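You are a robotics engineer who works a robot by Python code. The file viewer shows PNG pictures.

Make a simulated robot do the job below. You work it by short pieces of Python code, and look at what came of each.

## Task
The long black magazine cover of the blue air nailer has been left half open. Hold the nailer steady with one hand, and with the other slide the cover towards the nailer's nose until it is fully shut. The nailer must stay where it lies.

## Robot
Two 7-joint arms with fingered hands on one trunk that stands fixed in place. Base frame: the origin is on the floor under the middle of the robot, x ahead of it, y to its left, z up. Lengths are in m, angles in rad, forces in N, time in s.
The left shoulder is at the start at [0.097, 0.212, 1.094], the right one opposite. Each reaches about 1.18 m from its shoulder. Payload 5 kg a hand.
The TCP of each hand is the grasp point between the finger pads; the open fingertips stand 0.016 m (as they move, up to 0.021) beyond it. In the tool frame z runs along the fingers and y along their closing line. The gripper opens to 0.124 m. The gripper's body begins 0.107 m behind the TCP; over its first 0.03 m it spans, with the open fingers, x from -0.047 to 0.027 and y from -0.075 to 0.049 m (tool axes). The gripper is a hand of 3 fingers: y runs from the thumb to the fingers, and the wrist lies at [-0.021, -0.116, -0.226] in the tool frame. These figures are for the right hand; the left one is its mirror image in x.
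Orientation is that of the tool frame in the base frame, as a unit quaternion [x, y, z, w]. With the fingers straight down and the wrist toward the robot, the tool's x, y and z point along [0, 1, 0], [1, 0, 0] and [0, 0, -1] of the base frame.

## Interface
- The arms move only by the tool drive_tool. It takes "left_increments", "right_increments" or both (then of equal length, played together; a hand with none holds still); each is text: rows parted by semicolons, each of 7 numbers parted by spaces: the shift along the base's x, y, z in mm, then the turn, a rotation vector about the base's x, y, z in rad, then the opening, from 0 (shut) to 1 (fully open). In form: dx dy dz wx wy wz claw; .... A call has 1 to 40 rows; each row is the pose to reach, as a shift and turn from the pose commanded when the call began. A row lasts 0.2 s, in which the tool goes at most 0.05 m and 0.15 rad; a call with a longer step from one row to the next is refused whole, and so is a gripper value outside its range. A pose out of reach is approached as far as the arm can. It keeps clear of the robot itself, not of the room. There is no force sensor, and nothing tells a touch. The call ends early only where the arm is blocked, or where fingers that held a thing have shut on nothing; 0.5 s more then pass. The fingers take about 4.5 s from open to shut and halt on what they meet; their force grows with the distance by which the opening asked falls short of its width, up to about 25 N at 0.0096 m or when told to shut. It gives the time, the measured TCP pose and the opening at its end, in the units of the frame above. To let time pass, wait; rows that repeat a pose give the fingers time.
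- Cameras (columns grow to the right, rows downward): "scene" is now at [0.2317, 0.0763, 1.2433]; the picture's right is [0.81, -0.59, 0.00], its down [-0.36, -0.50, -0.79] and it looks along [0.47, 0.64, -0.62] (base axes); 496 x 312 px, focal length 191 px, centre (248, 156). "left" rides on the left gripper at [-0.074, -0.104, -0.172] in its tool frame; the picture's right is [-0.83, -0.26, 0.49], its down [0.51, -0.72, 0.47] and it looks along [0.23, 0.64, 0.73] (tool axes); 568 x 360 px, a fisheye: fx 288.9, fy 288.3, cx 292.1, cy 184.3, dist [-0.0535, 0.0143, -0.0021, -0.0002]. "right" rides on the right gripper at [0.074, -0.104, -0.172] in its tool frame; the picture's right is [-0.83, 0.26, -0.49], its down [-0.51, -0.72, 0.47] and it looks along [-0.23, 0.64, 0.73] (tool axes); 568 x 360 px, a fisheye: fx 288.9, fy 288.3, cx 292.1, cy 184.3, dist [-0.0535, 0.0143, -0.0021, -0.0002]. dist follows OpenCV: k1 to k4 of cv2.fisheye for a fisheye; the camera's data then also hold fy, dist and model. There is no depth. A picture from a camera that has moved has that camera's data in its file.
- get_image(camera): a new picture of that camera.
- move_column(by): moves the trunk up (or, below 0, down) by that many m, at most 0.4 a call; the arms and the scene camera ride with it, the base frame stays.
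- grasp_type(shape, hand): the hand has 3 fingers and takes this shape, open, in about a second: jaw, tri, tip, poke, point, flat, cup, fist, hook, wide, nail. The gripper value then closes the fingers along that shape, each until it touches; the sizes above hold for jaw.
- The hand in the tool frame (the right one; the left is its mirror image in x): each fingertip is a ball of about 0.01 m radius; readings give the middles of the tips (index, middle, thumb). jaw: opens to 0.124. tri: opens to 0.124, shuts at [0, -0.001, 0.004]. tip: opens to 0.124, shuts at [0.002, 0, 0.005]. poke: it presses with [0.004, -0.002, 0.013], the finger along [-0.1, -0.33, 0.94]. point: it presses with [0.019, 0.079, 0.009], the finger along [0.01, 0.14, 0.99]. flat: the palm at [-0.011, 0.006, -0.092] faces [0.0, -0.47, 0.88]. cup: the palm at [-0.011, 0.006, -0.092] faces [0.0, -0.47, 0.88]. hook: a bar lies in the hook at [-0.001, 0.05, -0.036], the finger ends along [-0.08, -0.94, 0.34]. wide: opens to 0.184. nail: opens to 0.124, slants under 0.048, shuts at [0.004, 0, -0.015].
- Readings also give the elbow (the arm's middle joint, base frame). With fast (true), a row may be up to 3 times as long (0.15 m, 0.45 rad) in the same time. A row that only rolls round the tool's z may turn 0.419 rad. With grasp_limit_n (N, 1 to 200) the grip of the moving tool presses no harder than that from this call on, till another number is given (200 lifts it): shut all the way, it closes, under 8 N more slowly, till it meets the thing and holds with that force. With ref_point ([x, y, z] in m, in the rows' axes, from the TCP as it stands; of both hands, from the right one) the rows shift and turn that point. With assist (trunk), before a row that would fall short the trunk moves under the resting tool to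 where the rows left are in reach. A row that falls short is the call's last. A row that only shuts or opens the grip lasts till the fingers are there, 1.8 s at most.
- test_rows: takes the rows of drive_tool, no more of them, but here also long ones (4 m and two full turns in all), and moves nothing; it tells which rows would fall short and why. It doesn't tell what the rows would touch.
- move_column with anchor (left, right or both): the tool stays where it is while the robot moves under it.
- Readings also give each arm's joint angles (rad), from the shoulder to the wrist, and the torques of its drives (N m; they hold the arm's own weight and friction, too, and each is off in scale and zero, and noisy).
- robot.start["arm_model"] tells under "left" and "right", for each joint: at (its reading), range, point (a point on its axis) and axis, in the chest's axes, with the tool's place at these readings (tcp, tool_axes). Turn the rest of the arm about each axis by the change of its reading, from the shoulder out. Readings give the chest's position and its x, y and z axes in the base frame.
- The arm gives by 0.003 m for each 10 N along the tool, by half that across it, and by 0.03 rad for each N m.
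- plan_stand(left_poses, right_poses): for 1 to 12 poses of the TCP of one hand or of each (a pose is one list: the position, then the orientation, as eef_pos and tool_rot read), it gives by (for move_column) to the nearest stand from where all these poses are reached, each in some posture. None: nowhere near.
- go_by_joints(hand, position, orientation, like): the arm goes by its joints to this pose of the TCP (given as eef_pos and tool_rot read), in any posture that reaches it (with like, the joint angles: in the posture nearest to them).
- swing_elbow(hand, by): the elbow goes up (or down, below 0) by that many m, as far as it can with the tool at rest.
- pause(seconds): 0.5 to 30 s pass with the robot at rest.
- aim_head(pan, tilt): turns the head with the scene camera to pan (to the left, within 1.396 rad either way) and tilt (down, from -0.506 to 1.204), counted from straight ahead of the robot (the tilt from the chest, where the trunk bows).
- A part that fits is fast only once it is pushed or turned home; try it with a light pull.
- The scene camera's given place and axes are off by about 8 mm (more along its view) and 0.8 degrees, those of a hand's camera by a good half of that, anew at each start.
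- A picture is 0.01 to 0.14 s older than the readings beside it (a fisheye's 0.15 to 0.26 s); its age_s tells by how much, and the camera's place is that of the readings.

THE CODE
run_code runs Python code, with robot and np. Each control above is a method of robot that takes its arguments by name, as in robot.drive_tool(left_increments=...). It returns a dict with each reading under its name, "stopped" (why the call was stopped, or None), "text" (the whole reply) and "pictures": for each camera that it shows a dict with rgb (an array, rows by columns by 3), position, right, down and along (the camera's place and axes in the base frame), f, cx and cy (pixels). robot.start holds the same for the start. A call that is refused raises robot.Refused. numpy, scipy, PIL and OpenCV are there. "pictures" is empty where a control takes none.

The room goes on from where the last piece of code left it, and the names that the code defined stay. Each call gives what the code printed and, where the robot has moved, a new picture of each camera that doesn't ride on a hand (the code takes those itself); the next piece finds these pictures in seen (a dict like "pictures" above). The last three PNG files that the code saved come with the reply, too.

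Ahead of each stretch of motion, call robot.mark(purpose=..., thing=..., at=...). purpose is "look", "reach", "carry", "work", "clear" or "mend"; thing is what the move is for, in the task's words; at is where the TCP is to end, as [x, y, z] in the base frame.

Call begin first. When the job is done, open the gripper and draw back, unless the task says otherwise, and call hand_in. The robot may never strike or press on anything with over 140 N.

Request:
begin()

```text
The code runs in /workdir/runs/start0.
time_s: 0.0
left_eef_pos: [0.4727, 0.6049, 1.1003]
left_tool_rot: [0.707, 0.707, 0.0, 0.0]
left_width: 0.1237
left_shape: jaw
left_fingertips: [[-0.0087, 0.0706, 0.0044], [0.0158, 0.071, 0.0047], [-0.0004, -0.0723, 0.0015]]
left_joint angles: [0.443, 1.251, 1.072, 2.046, 1.475, -1.861, 0.199]
left_joint torques: [12.31, 38.03, 10.6, -1.11, -0.5, 1.59, 1.14]
left_elbow: [0.0918, 0.6789, 0.9744]
right_eef_pos: [0.6423, 0.0557, 1.1579]
right_tool_rot: [0.707, 0.708, 0.001, 0.001]
right_width: 0.1236
right_shape: jaw
right_fingertips: [[0.0095, 0.0707, 0.0036], [-0.0153, 0.0724, 0.0044], [-0.0001, -0.0721, 0.0019]]
right_joint angles: [2.45, 0.424, -1.187, 1.96, -1.833, 1.894, -1.717]
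right_joint torques: [42.08, 2.06, 15.12, -6.05, -1.58, 0.08, 0.51]
right_elbow: [0.5305, -0.3792, 1.2208]
trunk travel left (down, up): [-0.283, 0.281]
chest position: [0.0817, 0.0, 1.1061]
chest axes: [[0.8112, 0.0003, -0.5847], [-0.0004, 1.0, 0.0], [0.5847, 0.0002, 0.8112]]
head pan, tilt: [0.937, 0.663]
at 0 s; pictures: scene
```

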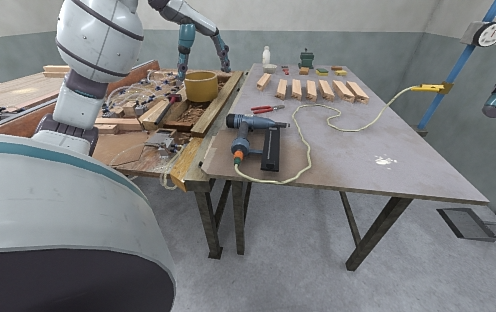

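```python
from PIL import Image
import cv2, json
s=robot.start
print(s.keys())
print(s['text'])
print(s['arm_model'])
p=s['pictures']['scene']
print({k:v for k,v in p.items() if k!='rgb'})
def save(pic,name,box=None,k=3):
    im=Image.fromarray(pic['rgb'].astype(np.uint8))
    if box: im=im.crop(box)
    im=im.resize((int(im.width*k),int(im.height*k)),Image.BICUBIC); im.save(name)
save(p,'a.png',None,3)
save(p,'b.png',(200,95,330,195),10)
```

```text
dict_keys(['stopped', 'text', 'time_s', 'left_eef_pos', 'left_tool_rot', 'left_width', 'left_shape', 'left_fingertips', 'left_joint angles', 'left_joint torques', 'left_elbow', 'right_eef_pos', 'right_tool_rot', 'right_width', 'right_shape', 'right_fingertips', 'right_joint angles', 'right_joint torques', 'right_elbow', 'trunk travel left (down, up)', 'chest position', 'chest axes', 'head pan, tilt', 'pictures', 'arm_model'])
time_s: 0.0
left_eef_pos: [0.4727, 0.6049, 1.1003]
left_tool_rot: [0.707, 0.707, 0.0, 0.0]
left_width: 0.1237
left_shape: jaw
left_fingertips: [[-0.0087, 0.0706, 0.0044], [0.0158, 0.071, 0.0047], [-0.0004, -0.0723, 0.0015]]
left_joint angles: [0.443, 1.251, 1.072, 2.046, 1.475, -1.861, 0.199]
left_joint torques: [12.31, 38.03, 10.6, -1.11, -0.5, 1.59, 1.14]
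left_elbow: [0.0918, 0.6789, 0.9744]
right_eef_pos: [0.6423, 0.0557, 1.1579]
right_tool_rot: [0.707, 0.708, 0.001, 0.001]
right_width: 0.1236
right_shape: jaw
right_fingertips: [[0.0095, 0.0707, 0.0036], [-0.0153, 0.0724, 0.0044], [-0.0001, -0.0721, 0.0019]]
right_joint angles: [2.45, 0.424, -1.187, 1.96, -1.833, 1.894, -1.717]
right_joint torques: [42.08, 2.06, 15.12, -6.05, -1.58, 0.08, 0.51]
right_elbow: [0.5305, -0.3792, 1.2208]
trunk travel left (down, up): [-0.283, 0.281]
chest position: [0.0817, 0.0, 1.1061]
chest axes: [[0.8112, 0.0003, -0.5847], [-0.0004, 1.0, 0.0], [0.5847, 0.0002, 0.8112]]
head pan, tilt: [0.937, 0.663]
{'left': {'at': [0.44331, 1.2521, 1.07111, 2.04518, 1.47428, -1.86017, 0.19897], 'range': [[-1.15192, 2.96706], [-0.40143, 2.56563], [-2.56563, 2.56563], [0.03491, 2.51327], [-2.86234, 2.86234], [-2.00713, 2.00713], [-3.00197, 3.00197]], 'point': [[0.02, 0.1279, 0.0], [0.02, 0.2117, 0.0], [0.0393, 0.348, -0.0406], [0.087, 0.6759, -0.101], [0.0933, 0.684, 0.0445], [0.095, 0.6272, 0.3393], [0.1475, 0.6273, 0.323]], 'axis': [[0.0, -1.0, 0.0], [0.9033, 0.0, 0.429], [-0.1344, -0.9496, 0.283], [0.9881, -0.1501, -0.0346], [-0.0056, 0.1891, -0.9819], [-0.0581, -0.9804, -0.1885], [-0.9552, -0.0003, 0.296]], 'slides': [False, False, False, False, False, False, False], 'tcp': [0.3208, 0.606, 0.2241], 'tool_axes': [[-0.0004, 1.0, -0.0003], [0.8112, 0.0005, 0.5847], [0.5847, 0.0, -0.8112]]}, 'right': {'at': [2.45027, 0.42377, -1.18735, 1.95983, -1.83329, 1.89351, -1.7181], 'range': [[-1.15192, 2.96706], [-0.40143, 2.56563], [-2.56563, 2.56563], [0.03491, 2.51327], [-2.86234, 2.86234], [-2.00713, 2.00713], [-3.00197, 3.00197]], 'point': [[0.02, -0.128, 0.0], [0.02, -0.2117, 0.0], [0.1034, -0.2708, 0.1008], [0.2964, -0.3781, 0.3551], [0.278, -0.2477, 0.4176],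 [0.1993, 0.034, 0.4856], [0.2519, 0.034, 0.4693]], 'axis': [[0.0, -1.0, 0.0], [0.7704, 0.0, -0.6375], [0.5811, -0.4113, 0.7023], [-0.8126, -0.341, 0.4727], [-0.2621, 0.9381, 0.2262], [-0.2919, 0.1464, -0.9452], [0.9555, 0.0, -0.2951]], 'slides': [False, False, False, False, False, False, False], 'tcp': [0.4252, 0.0553, 0.3705], 'tool_axes': [[-0.0001, 1.0, -0.0004], [0.8107, 0.0003, 0.5855], [0.5855, -0.0002, -0.8107]]}}
{'position': array([0.2317, 0.0763, 1.2433]), 'right': array([ 0.8059, -0.5921,  0.    ]), 'down': array([-0.3644, -0.4959, -0.7882]), 'along': array([ 0.4667,  0.6352, -0.6154]), 'f': 190.8, 'cx': 248.0, 'cy': 156.0, 'age_s': 0.018}
at 0 s; pictures: a.png, b.png
```

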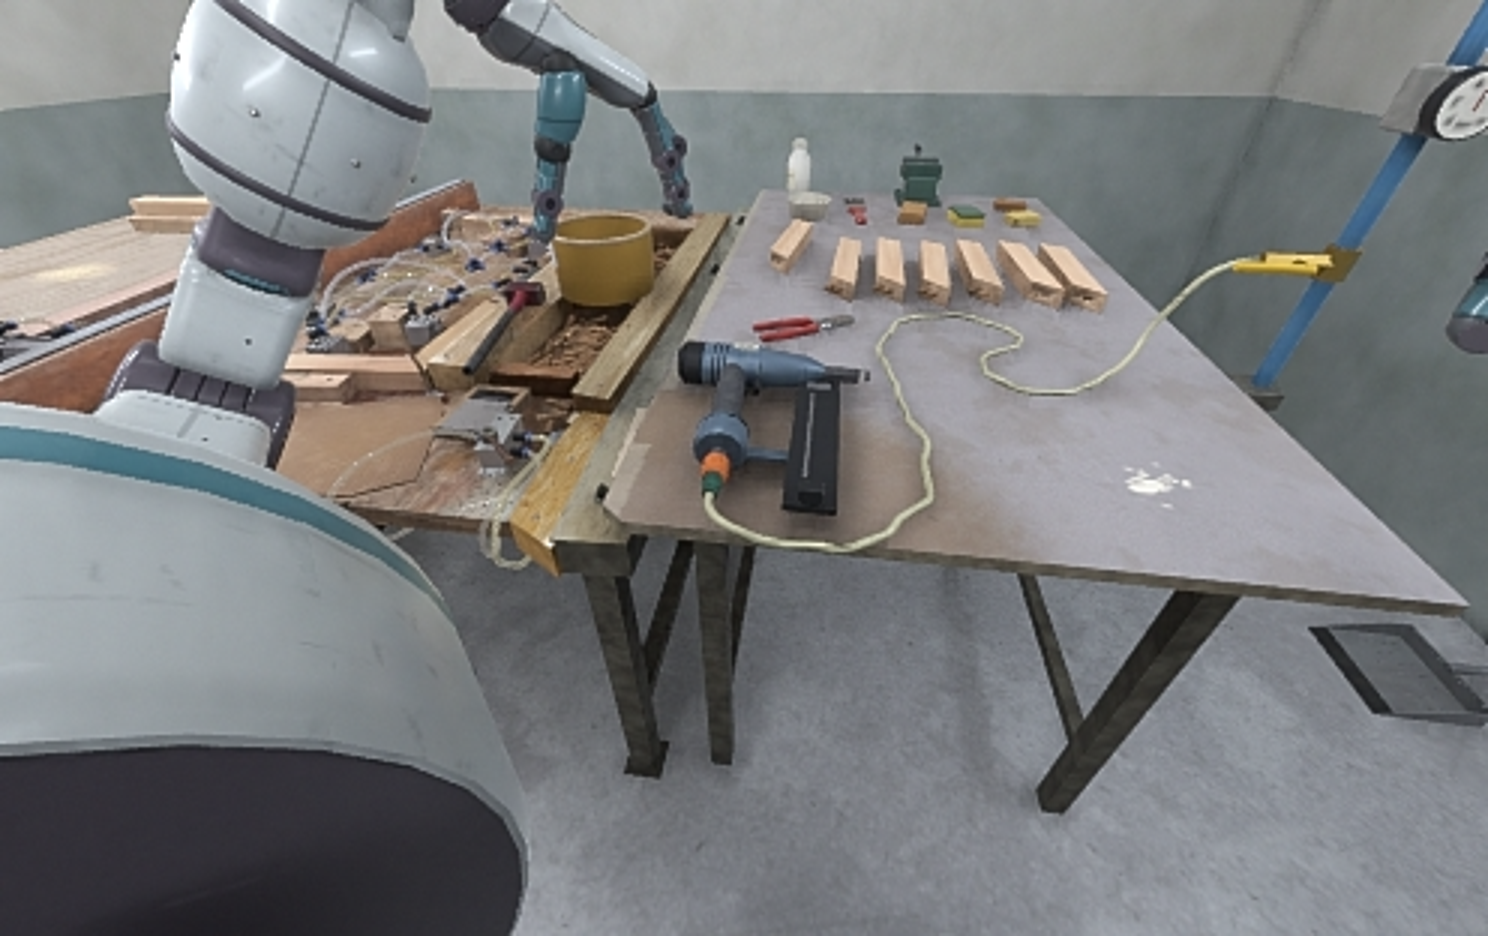

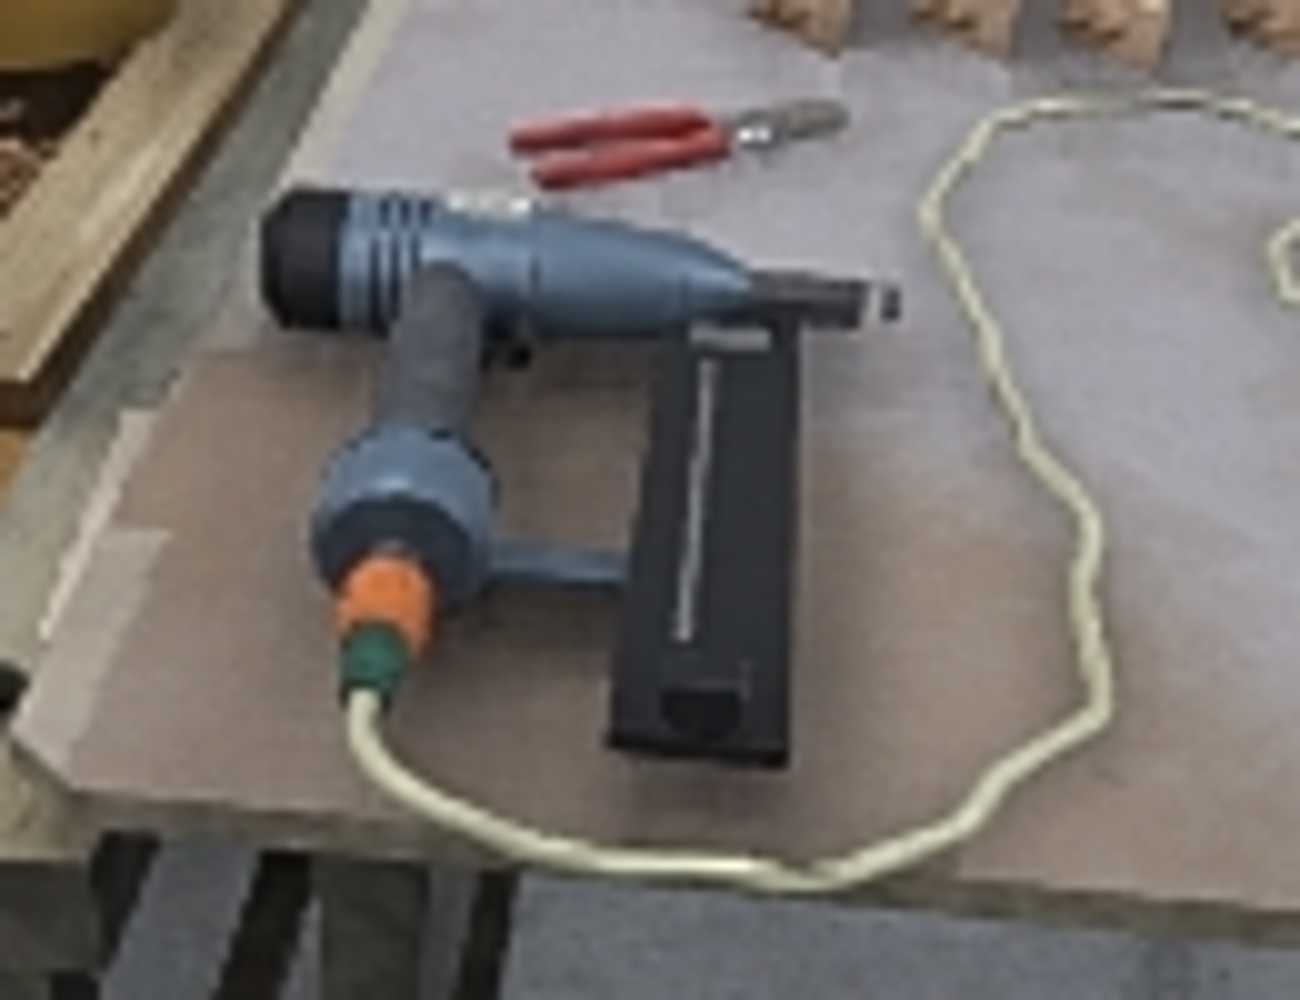

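```python
P0={}
for c in ['scene','left','right']:
    r=robot.get_image(camera=c)
    P0[c]=r['pictures'][c]
    print(c,{k:v for k,v in P0[c].items() if k!='rgb'})
save(P0['left'],'l.png',None,2.5)
save(P0['right'],'r.png',None,2.5)
```

```text
scene {'position': array([0.2317, 0.0763, 1.2433]), 'right': array([ 0.8059, -0.5921,  0.    ]), 'down': array([-0.3644, -0.4959, -0.7882]), 'along': array([ 0.4667,  0.6352, -0.6154]), 'f': 190.8, 'cx': 248.0, 'cy': 156.0, 'age_s': 0.018}
left {'position': array([0.3675, 0.5331, 1.2724]), 'right': array([-0.2617, -0.8306, -0.4915]), 'down': array([-0.7218,  0.5065, -0.4716]), 'along': array([ 0.6407,  0.2314, -0.7321]), 'f': 288.9, 'cx': 292.1, 'cy': 184.3, 'fy': 288.3, 'dist': array([-0.0535,  0.0143, -0.0021, -0.0002]), 'model': 'fisheye', 'age_s': 0.239}
right {'position': array([0.5383, 0.1287, 1.3294]), 'right': array([ 0.2622, -0.8304,  0.4916]), 'down': array([-0.7207, -0.5072, -0.4726]), 'along': array([ 0.6417, -0.2304, -0.7314]), 'f': 288.9, 'cx': 292.1, 'cy': 184.3, 'fy': 288.3, 'dist': array([-0.0535,  0.0143, -0.0021, -0.0002]), 'model': 'fisheye', 'age_s': 0.223}
at 0 s; pictures: l.png, r.png
```

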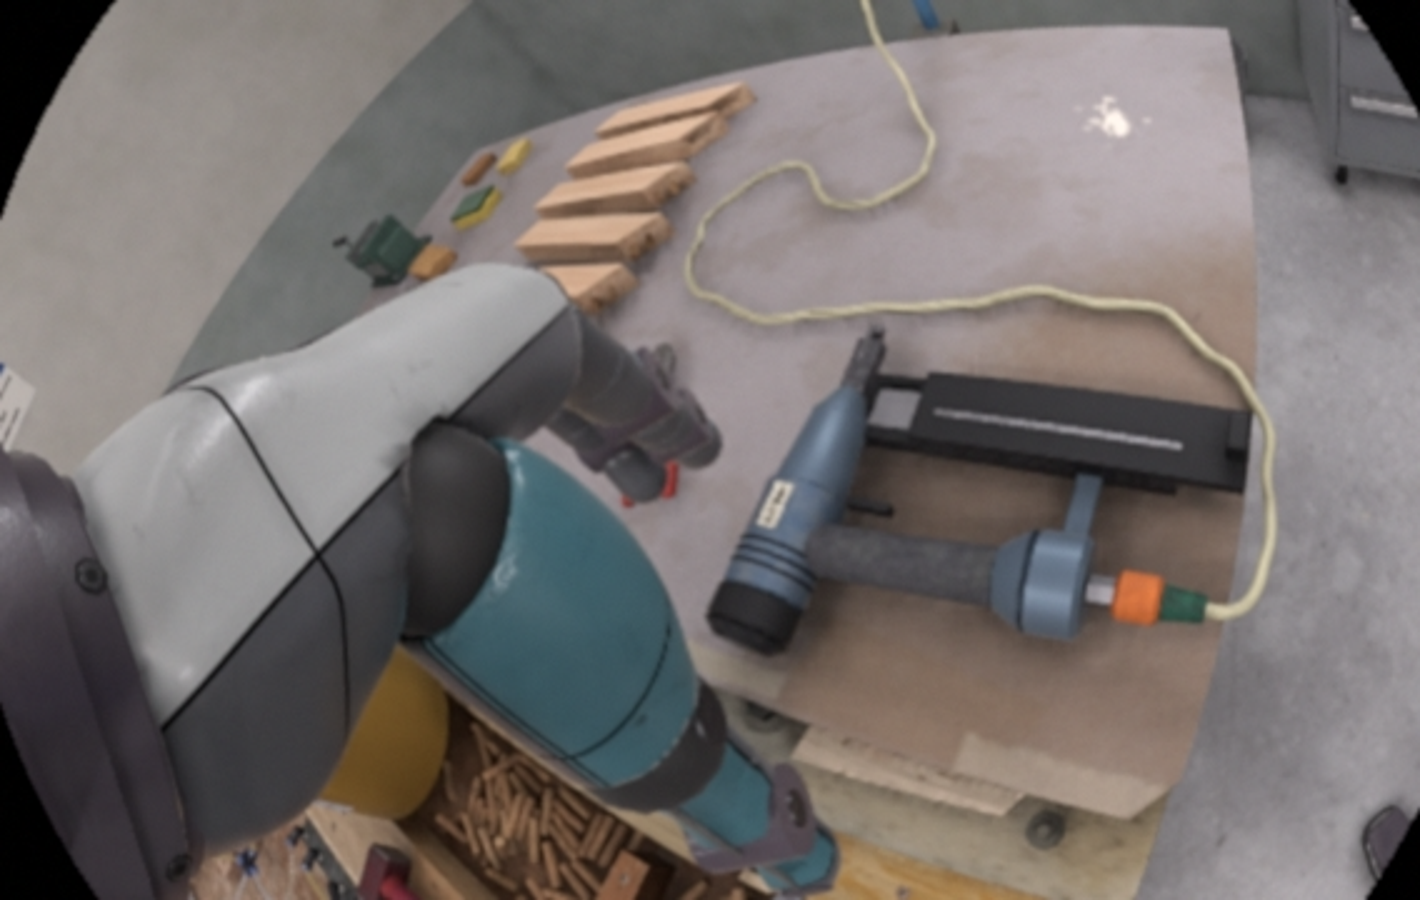

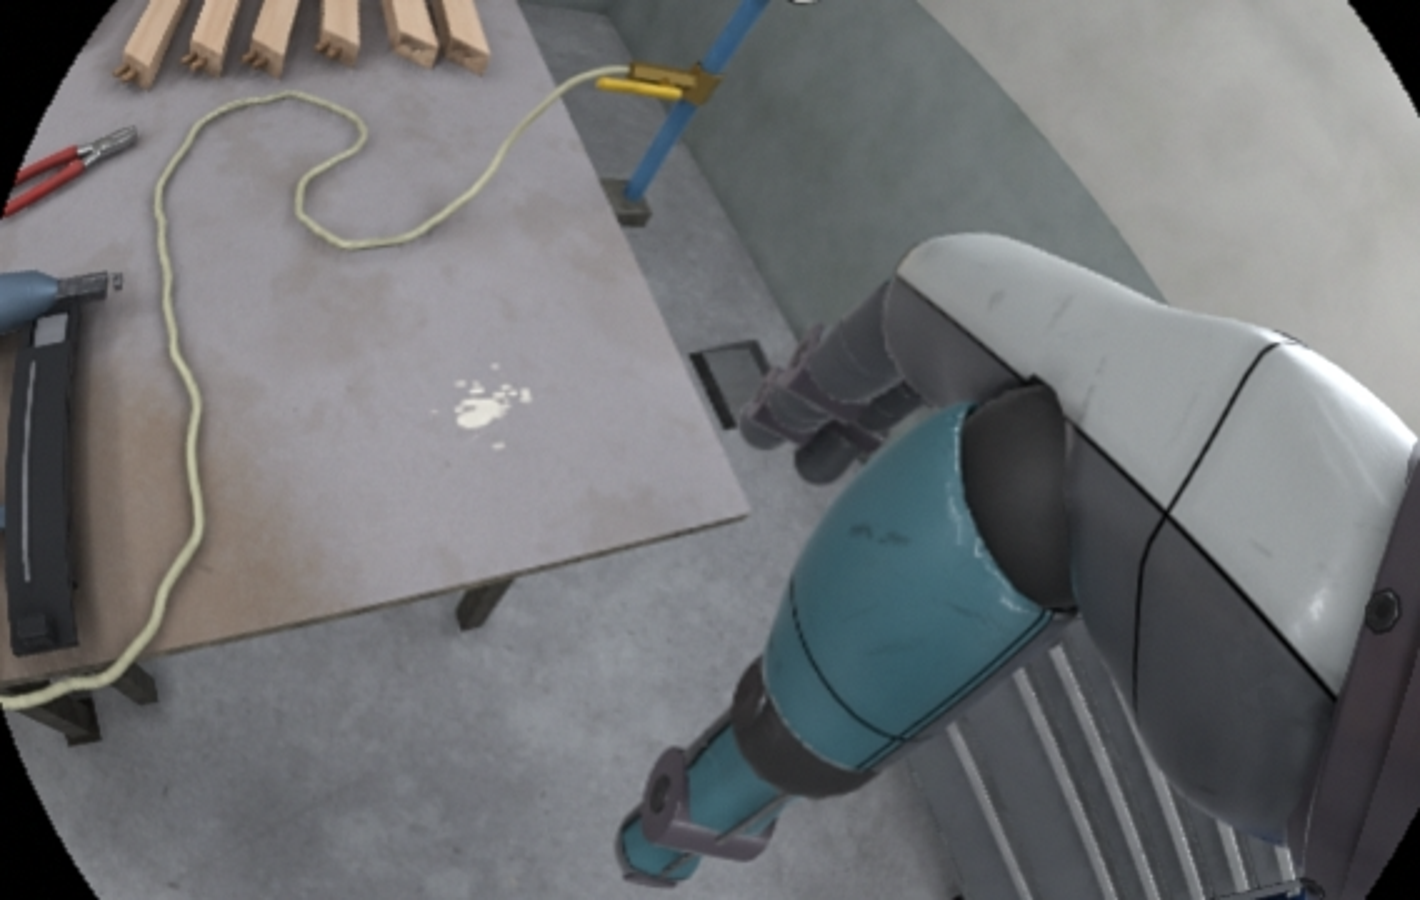

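```python
def crop(pic,name,box,k,gamma=1.0,grid=10):
    a=pic['rgb'].astype(np.float32)/255
    a=(a**gamma*255).astype(np.uint8)
    x0,y0,x1,y1=box
    a=a[y0:y1,x0:x1]
    a=cv2.resize(a,None,fx=k,fy=k,interpolation=cv2.INTER_CUBIC)
    a=np.ascontiguousarray(a)
    if grid:
      for x in range((x0//grid+1)*grid,x1,grid):
        X=int((x-x0+0.5)*k); cv2.line(a,(X,0),(X,8),(255,255,0),1); cv2.putText(a,str(x),(X-12,22),cv2.FONT_HERSHEY_SIMPLEX,0.42,(255,255,0),1)
      for y in range((y0//grid+1)*grid,y1,grid):
        Y=int((y-y0+0.5)*k); cv2.line(a,(0,Y),(8,Y),(255,255,0),1); cv2.putText(a,str(y),(10,Y+4),cv2.FONT_HERSHEY_SIMPLEX,0.42,(255,255,0),1)
    Image.fromarray(a).save(name)
def avg(c,n=8):
    ps=[robot.get_image(camera=c)['pictures'][c] for i in range(n)]
    p=dict(ps[-1]); p['rgb']=np.mean([q['rgb'].astype(float) for q in ps],0)
    return p
A={c:avg(c) for c in ['scene','left','right']}
crop(A['left'],'l.png',(275,115,525,275),6,0.6)
crop(A['scene'],'s.png',(215,105,305,190),14,0.6)
crop(A['right'],'r.png',(0,90,100,290),6,0.6)
```

```text
at 0 s; pictures: l.png, s.png, r.png
```

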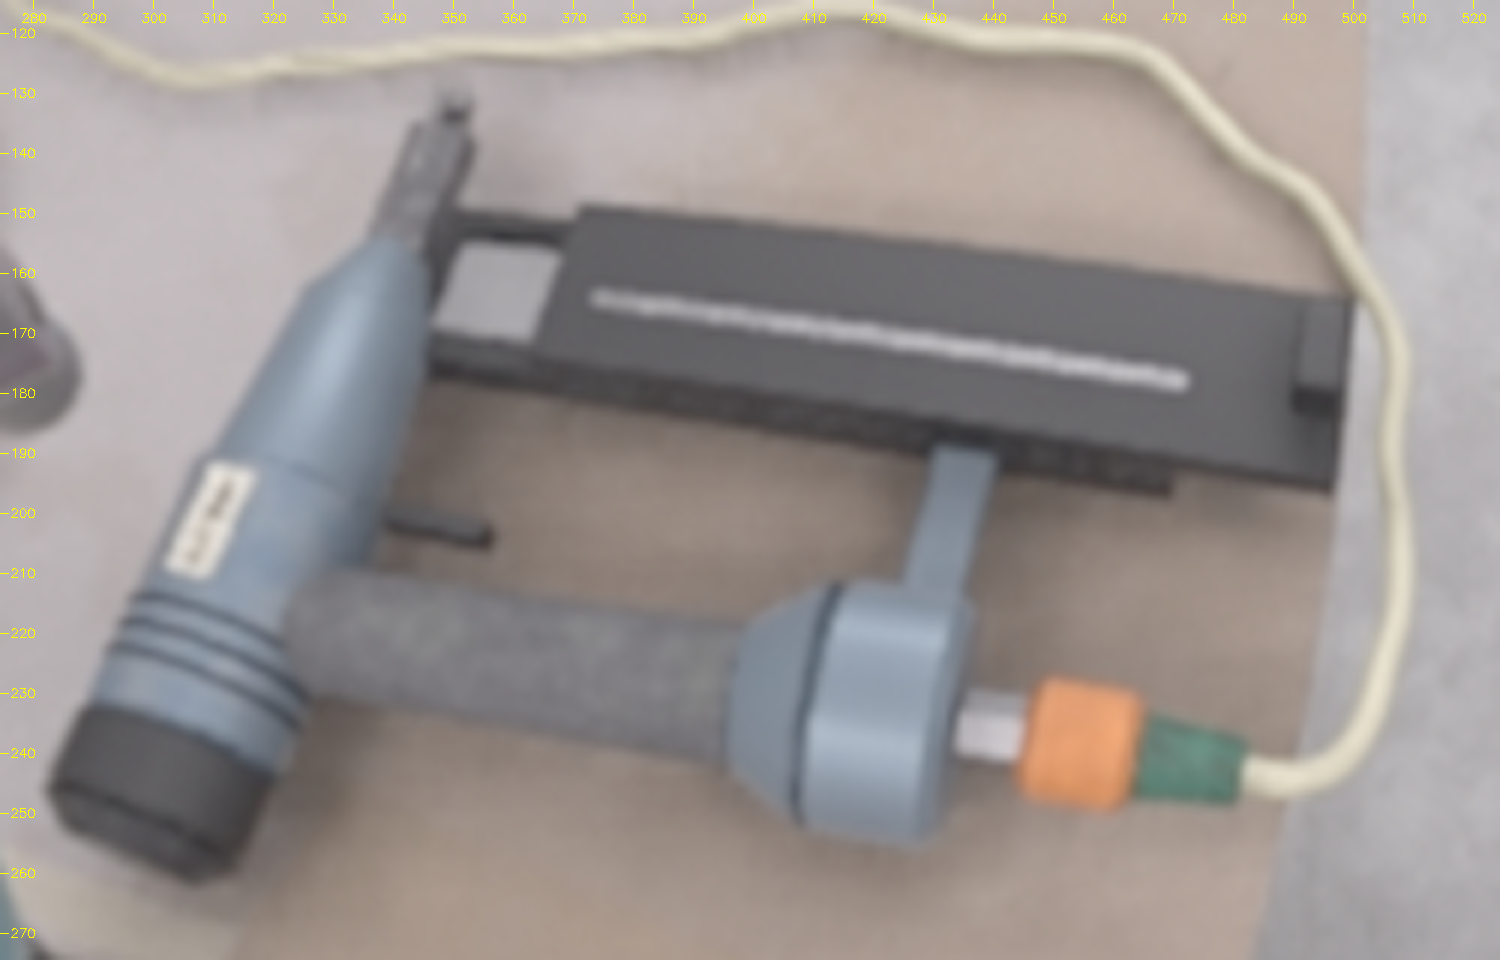

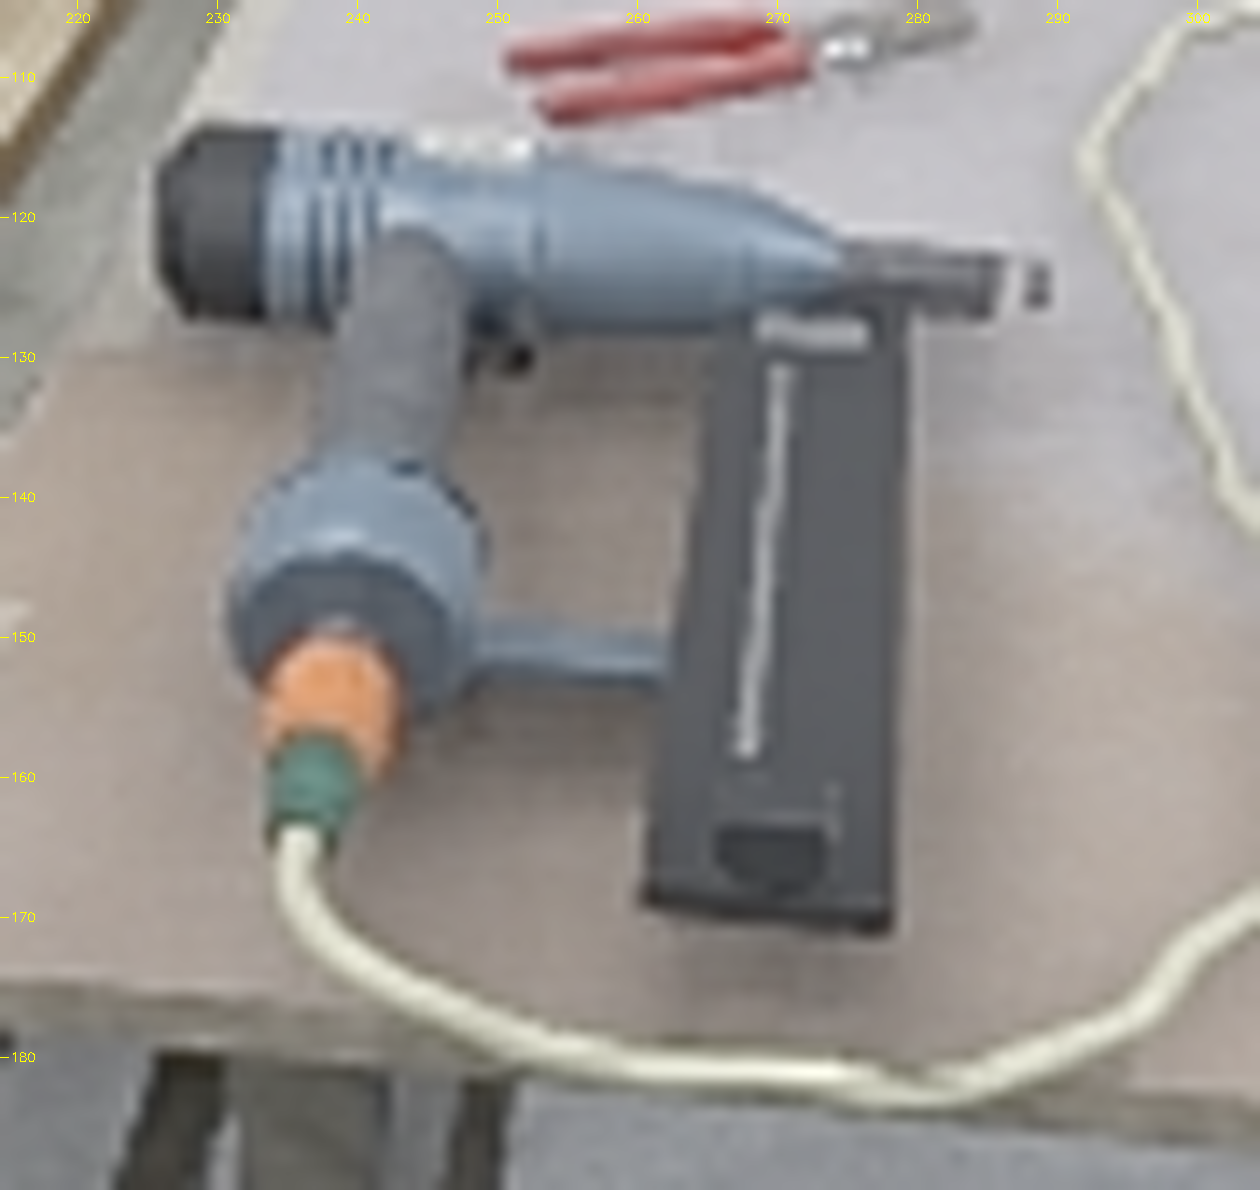

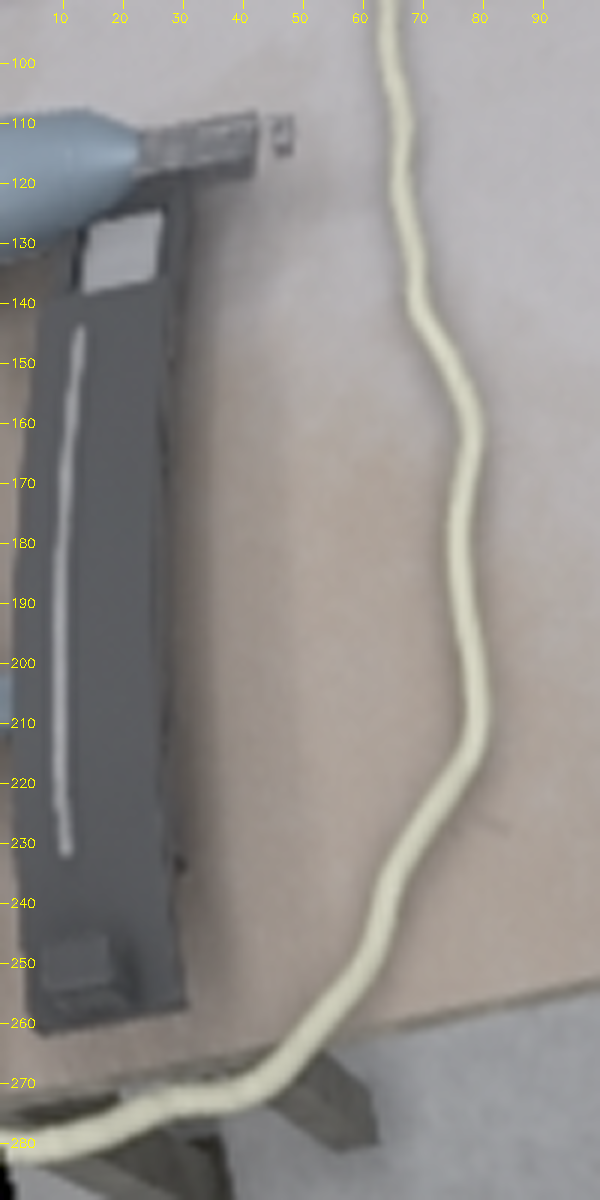

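```python
from scipy.spatial.transform import Rotation as Rot
from scipy.optimize import least_squares
np.set_printoptions(precision=4,suppress=True)
def ray(p,u,v):
    if p.get('model')=='fisheye':
        K=np.array([[p['f'],0,p['cx']],[0,p['fy'],p['cy']],[0,0,1]])
        x,y=cv2.fisheye.undistortPoints(np.array([[[u,v]]],float),K,np.array(p['dist'],float))[0,0]
    else: x,y=(u-p['cx'])/p['f'],(v-p['cy'])/p['f']
    d=x*p['right']+y*p['down']+p['along']; return d/np.linalg.norm(d)
def proj(p,X):
    d=np.asarray(X,float)-p['position']; x,y,z=d@p['right'],d@p['down'],d@p['along']
    if p.get('model')=='fisheye':
        r=np.hypot(x,y); t=np.arctan2(r,z); k=p['dist']; td=t*(1+k[0]*t**2+k[1]*t**4+k[2]*t**6+k[3]*t**8)
        return np.stack([p['cx']+p['f']*td*x/r,p['cy']+p['fy']*td*y/r],-1)
    return np.stack([p['cx']+p['f']*x/z,p['cy']+p['f']*y/z],-1)
def tri(obs):
    M=np.zeros((3,3));b=np.zeros(3)
    for p,uv in obs:
        d=ray(p,*uv); Q=np.eye(3)-np.outer(d,d); M+=Q;b+=Q@p['position']
    X=np.linalg.solve(M,b)
    return X,[np.round(proj(p,X)-uv,1) for p,uv in obs]
def onz(p,uv,z):
    d=ray(p,*uv); return p['position']+d*(z-p['position'][2])/d[2]
L=lambda x,y:np.array([275+x/6-.5,115+y/6-.5])
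S=lambda x,y:np.array([215+x/14-.5,105+y/14-.5])
R_=lambda x,y:np.array([x/6-.5,90+y/6-.5])
F=lambda x,y:np.array([x/2.5-.5,y/2.5-.5])
S3=lambda x,y:np.array([x/3-.5,y/3-.5])
pts={'stripeF':dict(left=L(590,298),scene=S(782,365),right=R_(80,325)),
'stripeR':dict(left=L(1188,380),scene=S(745,757),right=R_(66,856)),
'covRL':dict(left=L(1337,482),scene=S(643,885)),
'covRR':dict(left=L(1358,298),scene=S(892,908),right=R_(180,1000)),
'nose':dict(left=L(455,105),scene=S(1038,280),right=R_(282,135)),
'label':dict(left=L(210,520),scene=S(475,145)),
'orange':dict(left=L(1080,745),scene=S(330,705)),
'hose0':dict(left=L(1245,772),scene=S(303,830)),
'trig':dict(left=L(490,537),scene=S(515,358)),
'splash':dict(left=F(1114,124),scene=S3(1148,486),right=F(480,412)),
'corner':dict(left=F(1227,29),scene=S3(1467,604),right=F(748,512)),
'winFR':dict(left=L(465,243),scene=S(868,320),right=R_(163,210)),
'pliers':dict(scene=S3(853,318),right=F(135,133)),
}
for k,o in pts.items():
    print(k,*tri([(A[c],uv) for c,uv in o.items()]))
```

```text
stripeF [0.656  0.5136 0.8867] [array([-2. , -1.7]), array([0.4, 0.6]), array([-1.3,  1.5])]
stripeR [0.5365 0.3928 0.8899] [array([-1.5, -2.2]), array([0.1, 1. ]), array([-1.5,  0.8])]
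covRL [0.4905 0.376  0.8917] [array([-0.6, -2.6]), array([-1.2,  0.6])]
covRR [0.5287 0.3392 0.8892] [array([-1.8, -2.6]), array([0.3, 1.4]), array([-2.2,  0.8])]
nose [0.7562 0.5158 0.8773] [array([-2.1, -1.7]), array([0.7, 0.8]), array([-1.9,  1.4])]
label [0.6379 0.6297 0.9097] [array([-0.4, -1.4]), array([-0.5,  0.4])]
orange [0.4751 0.465  0.8884] [array([-0.6, -3.1]), array([-1.3,  0.6])]
hose0 [0.4475 0.4344 0.8877] [array([-0.6, -3.2]), array([-1.4,  0.6])]
trig [0.606  0.5677 0.8821] [array([-0.3, -1.1]), array([-0.4,  0.3])]
splash [0.8605 0.1953 0.8486] [array([-1.6, -2.1]), array([1.9, 1.7]), array([-3.8,  0.5])]
corner [ 0.908  -0.0416  0.8542] [array([-1.4, -2.3]), array([3.8, 2.3]), array([-4.4,  0.5])]
winFR [0.7099 0.5361 0.8712] [array([-2. , -1.7]), array([0.5, 0.7]), array([-1.5,  1.4])]
pliers [0.9187 0.7028 0.8507] [array([0.5, 0.5]), array([-0.8, -0.7])]
at 0 s; pictures: none, as the robot has not moved
```

```python
def adj(p,x):
    q=dict(p); Rm=Rot.from_rotvec(x[3:6]).as_matrix()
    q['position']=p['position']+x[:3]
    for k in ['right','down','along']: q[k]=Rm@p[k]
    return q
cams=['scene','left','right']; names=list(pts)
X0=np.array([tri([(A[c],uv) for c,uv in pts[k].items()])[0] for k in names])
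def res(x):
    C={c:adj(A[c],x[6*i:6*i+6]) for i,c in enumerate(cams)}
    X=x[18:].reshape(-1,3); r=[]
    for i,c in enumerate(cams):
        f=1 if c=='scene' else 0.6
        r+=list(x[6*i:6*i+3]/(0.005*f))+list(x[6*i+3:6*i+6]/(0.008*f))
    for k,Xk in zip(names,X):
        for c,uv in pts[k].items(): r+=list((proj(C[c],Xk)-uv)/0.6)
    return np.array(r)
sol=least_squares(res,np.r_[np.zeros(18),X0.ravel()])
print(sol.x[:18].reshape(3,6),sol.cost)
B={c:adj(A[c],sol.x[6*i:6*i+6]) for i,c in enumerate(cams)}
XX=dict(zip(names,sol.x[18:].reshape(-1,3)))
for k in names: print(k,XX[k],[np.round(proj(B[c],XX[k])-uv,1) for c,uv in pts[k].items()])
d=XX['stripeF']-XX['stripeR']; print(d,np.degrees(np.arctan2(d[1],d[0])))
U=np.array([d[0],d[1],0]);U/=np.linalg.norm(U); V=np.array([-U[1],U[0],0]); O=XX['stripeR']*[1,1,0]
def W(u,v,z): return O+u*U+v*V+np.array([0,0,z])
def N(X): X=np.asarray(X)-O; return np.array([X@U,X@V,X[2]])
def top(p,z,name,ur=(-0.12,0.32),vr=(-0.14,0.22),k=3000,gamma=0.6):
    vs=np.arange(vr[1],vr[0],-1/k); us=np.arange(ur[1],ur[0],-1/k)
    vv,uu=np.meshgrid(vs,us)
    X=O+uu[...,None]*U+vv[...,None]*V+np.array([0,0,z])
    uv=proj(p,X).astype(np.float32)
    a=((p['rgb']/255.)**gamma*255).astype(np.uint8)
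    im=cv2.remap(a,uv[...,0],uv[...,1],cv2.INTER_CUBIC)
    ov=im.copy()
    for u in np.arange(np.ceil(ur[0]/0.02)*0.02,ur[1],0.02):
        y=int((ur[1]-u)*k); cv2.line(ov,(0,y),(im.shape[1],y),(255,255,0),1)
    for v in np.arange(np.ceil(vr[0]/0.02)*0.02,vr[1],0.02):
        x=int((vr[1]-v)*k); cv2.line(ov,(x,0),(x,im.shape[0]),(255,255,0),1)
    im=cv2.addWeighted(im,0.75,ov,0.25,0)
    for u in np.arange(np.ceil(ur[0]/0.02)*0.02,ur[1],0.02):
        y=int((ur[1]-u)*k); cv2.putText(im,'%d'%round(u*1000),(2,y+4),cv2.FONT_HERSHEY_SIMPLEX,0.45,(255,0,0),1)
    for v in np.arange(np.ceil(vr[0]/0.02)*0.02,vr[1],0.02):
        x=int((vr[1]-v)*k); cv2.putText(im,'%d'%round(v*1000),(x-12,14),cv2.FONT_HERSHEY_SIMPLEX,0.45,(255,0,0),1)
    Image.fromarray(im).save(name)
for k in names: print(k,N(XX[k]))
zc=XX['stripeR'][2]
top(B['left'],zc-0.006,'l.png'); top(B['scene'],zc,'s.png'); top(B['right'],zc,'r.png')
```

```text
[[-0.0071 -0.0055  0.004   0.0003  0.0017 -0.0072]
 [ 0.0032 -0.0005  0.0012 -0.0017 -0.0048  0.0018]
 [-0.0007  0.0025 -0.0026  0.0011  0.0025  0.0028]] 6.922903565045995
stripeF [0.6558 0.5119 0.8894] [array([0. , 0.1]), array([ 0.1, -0.3]), array([0.1, 0.1])]
stripeR [0.5374 0.3918 0.8911] [array([0.2, 0.3]), array([ 0.2, -0.3]), array([ 0.1, -0.2])]
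covRL [0.494  0.3746 0.8886] [array([-0. , -0.1]), array([-0.1,  0.1])]
covRR [0.5296 0.3381 0.8896] [array([-0.1,  0. ]), array([0.3, 0. ]), array([-0.2,  0.1])]
nose [0.7556 0.5138 0.8797] [array([-0.1, -0.1]), array([ 0.1, -0. ]), array([-0. ,  0.1])]
label [0.6428 0.6303 0.9084] [array([-0. , -0.1]), array([-0.1,  0.1])]
orange [0.4776 0.4647 0.8858] [array([-0.1, -0.2]), array([-0.5,  0.2])]
hose0 [0.4497 0.4338 0.8849] [array([-0.1, -0.2]), array([-0.5,  0.2])]
trig [0.6113 0.5678 0.8803] [array([0. , 0.1]), array([ 0.3, -0.2])]
splash [0.8629 0.1934 0.8476] [array([ 0.1, -0.1]), array([0.1, 0.2]), array([-0.1, -0.2])]
corner [ 0.9144 -0.0468  0.8498] [array([-0.1, -0.1]), array([0.1, 0.1]), array([-0.2,  0. ])]
winFR [0.7093 0.5341 0.8738] [array([-0.,  0.]), array([ 0. , -0.1]), array([0. , 0.1])]
pliers [0.9037 0.6853 0.8618] [array([0., 0.]), array([-0., -0.])]
[ 0.1184  0.1201 -0.0017] 45.40425021928755
stripeF [0.1686 0.     0.8894]
stripeR [0.     0.     0.8911]
covRL [-0.0427  0.0189  0.8886]
covRR [-0.0436 -0.0322  0.8896]
nose [ 0.2401 -0.0697  0.8797]
label [0.2439 0.0924 0.9084]
orange [0.01   0.0938 0.8858]
hose0 [-0.0316  0.0919  0.8849]
trig [0.1772 0.0709 0.8803]
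splash [ 0.0873 -0.371   0.8476]
corner [-0.0476 -0.5764  0.8498]
winFR [ 0.2221 -0.0225  0.8738]
pliers [ 0.4662 -0.0548  0.8618]
at 0 s; pictures: l.png, s.png, r.png
```

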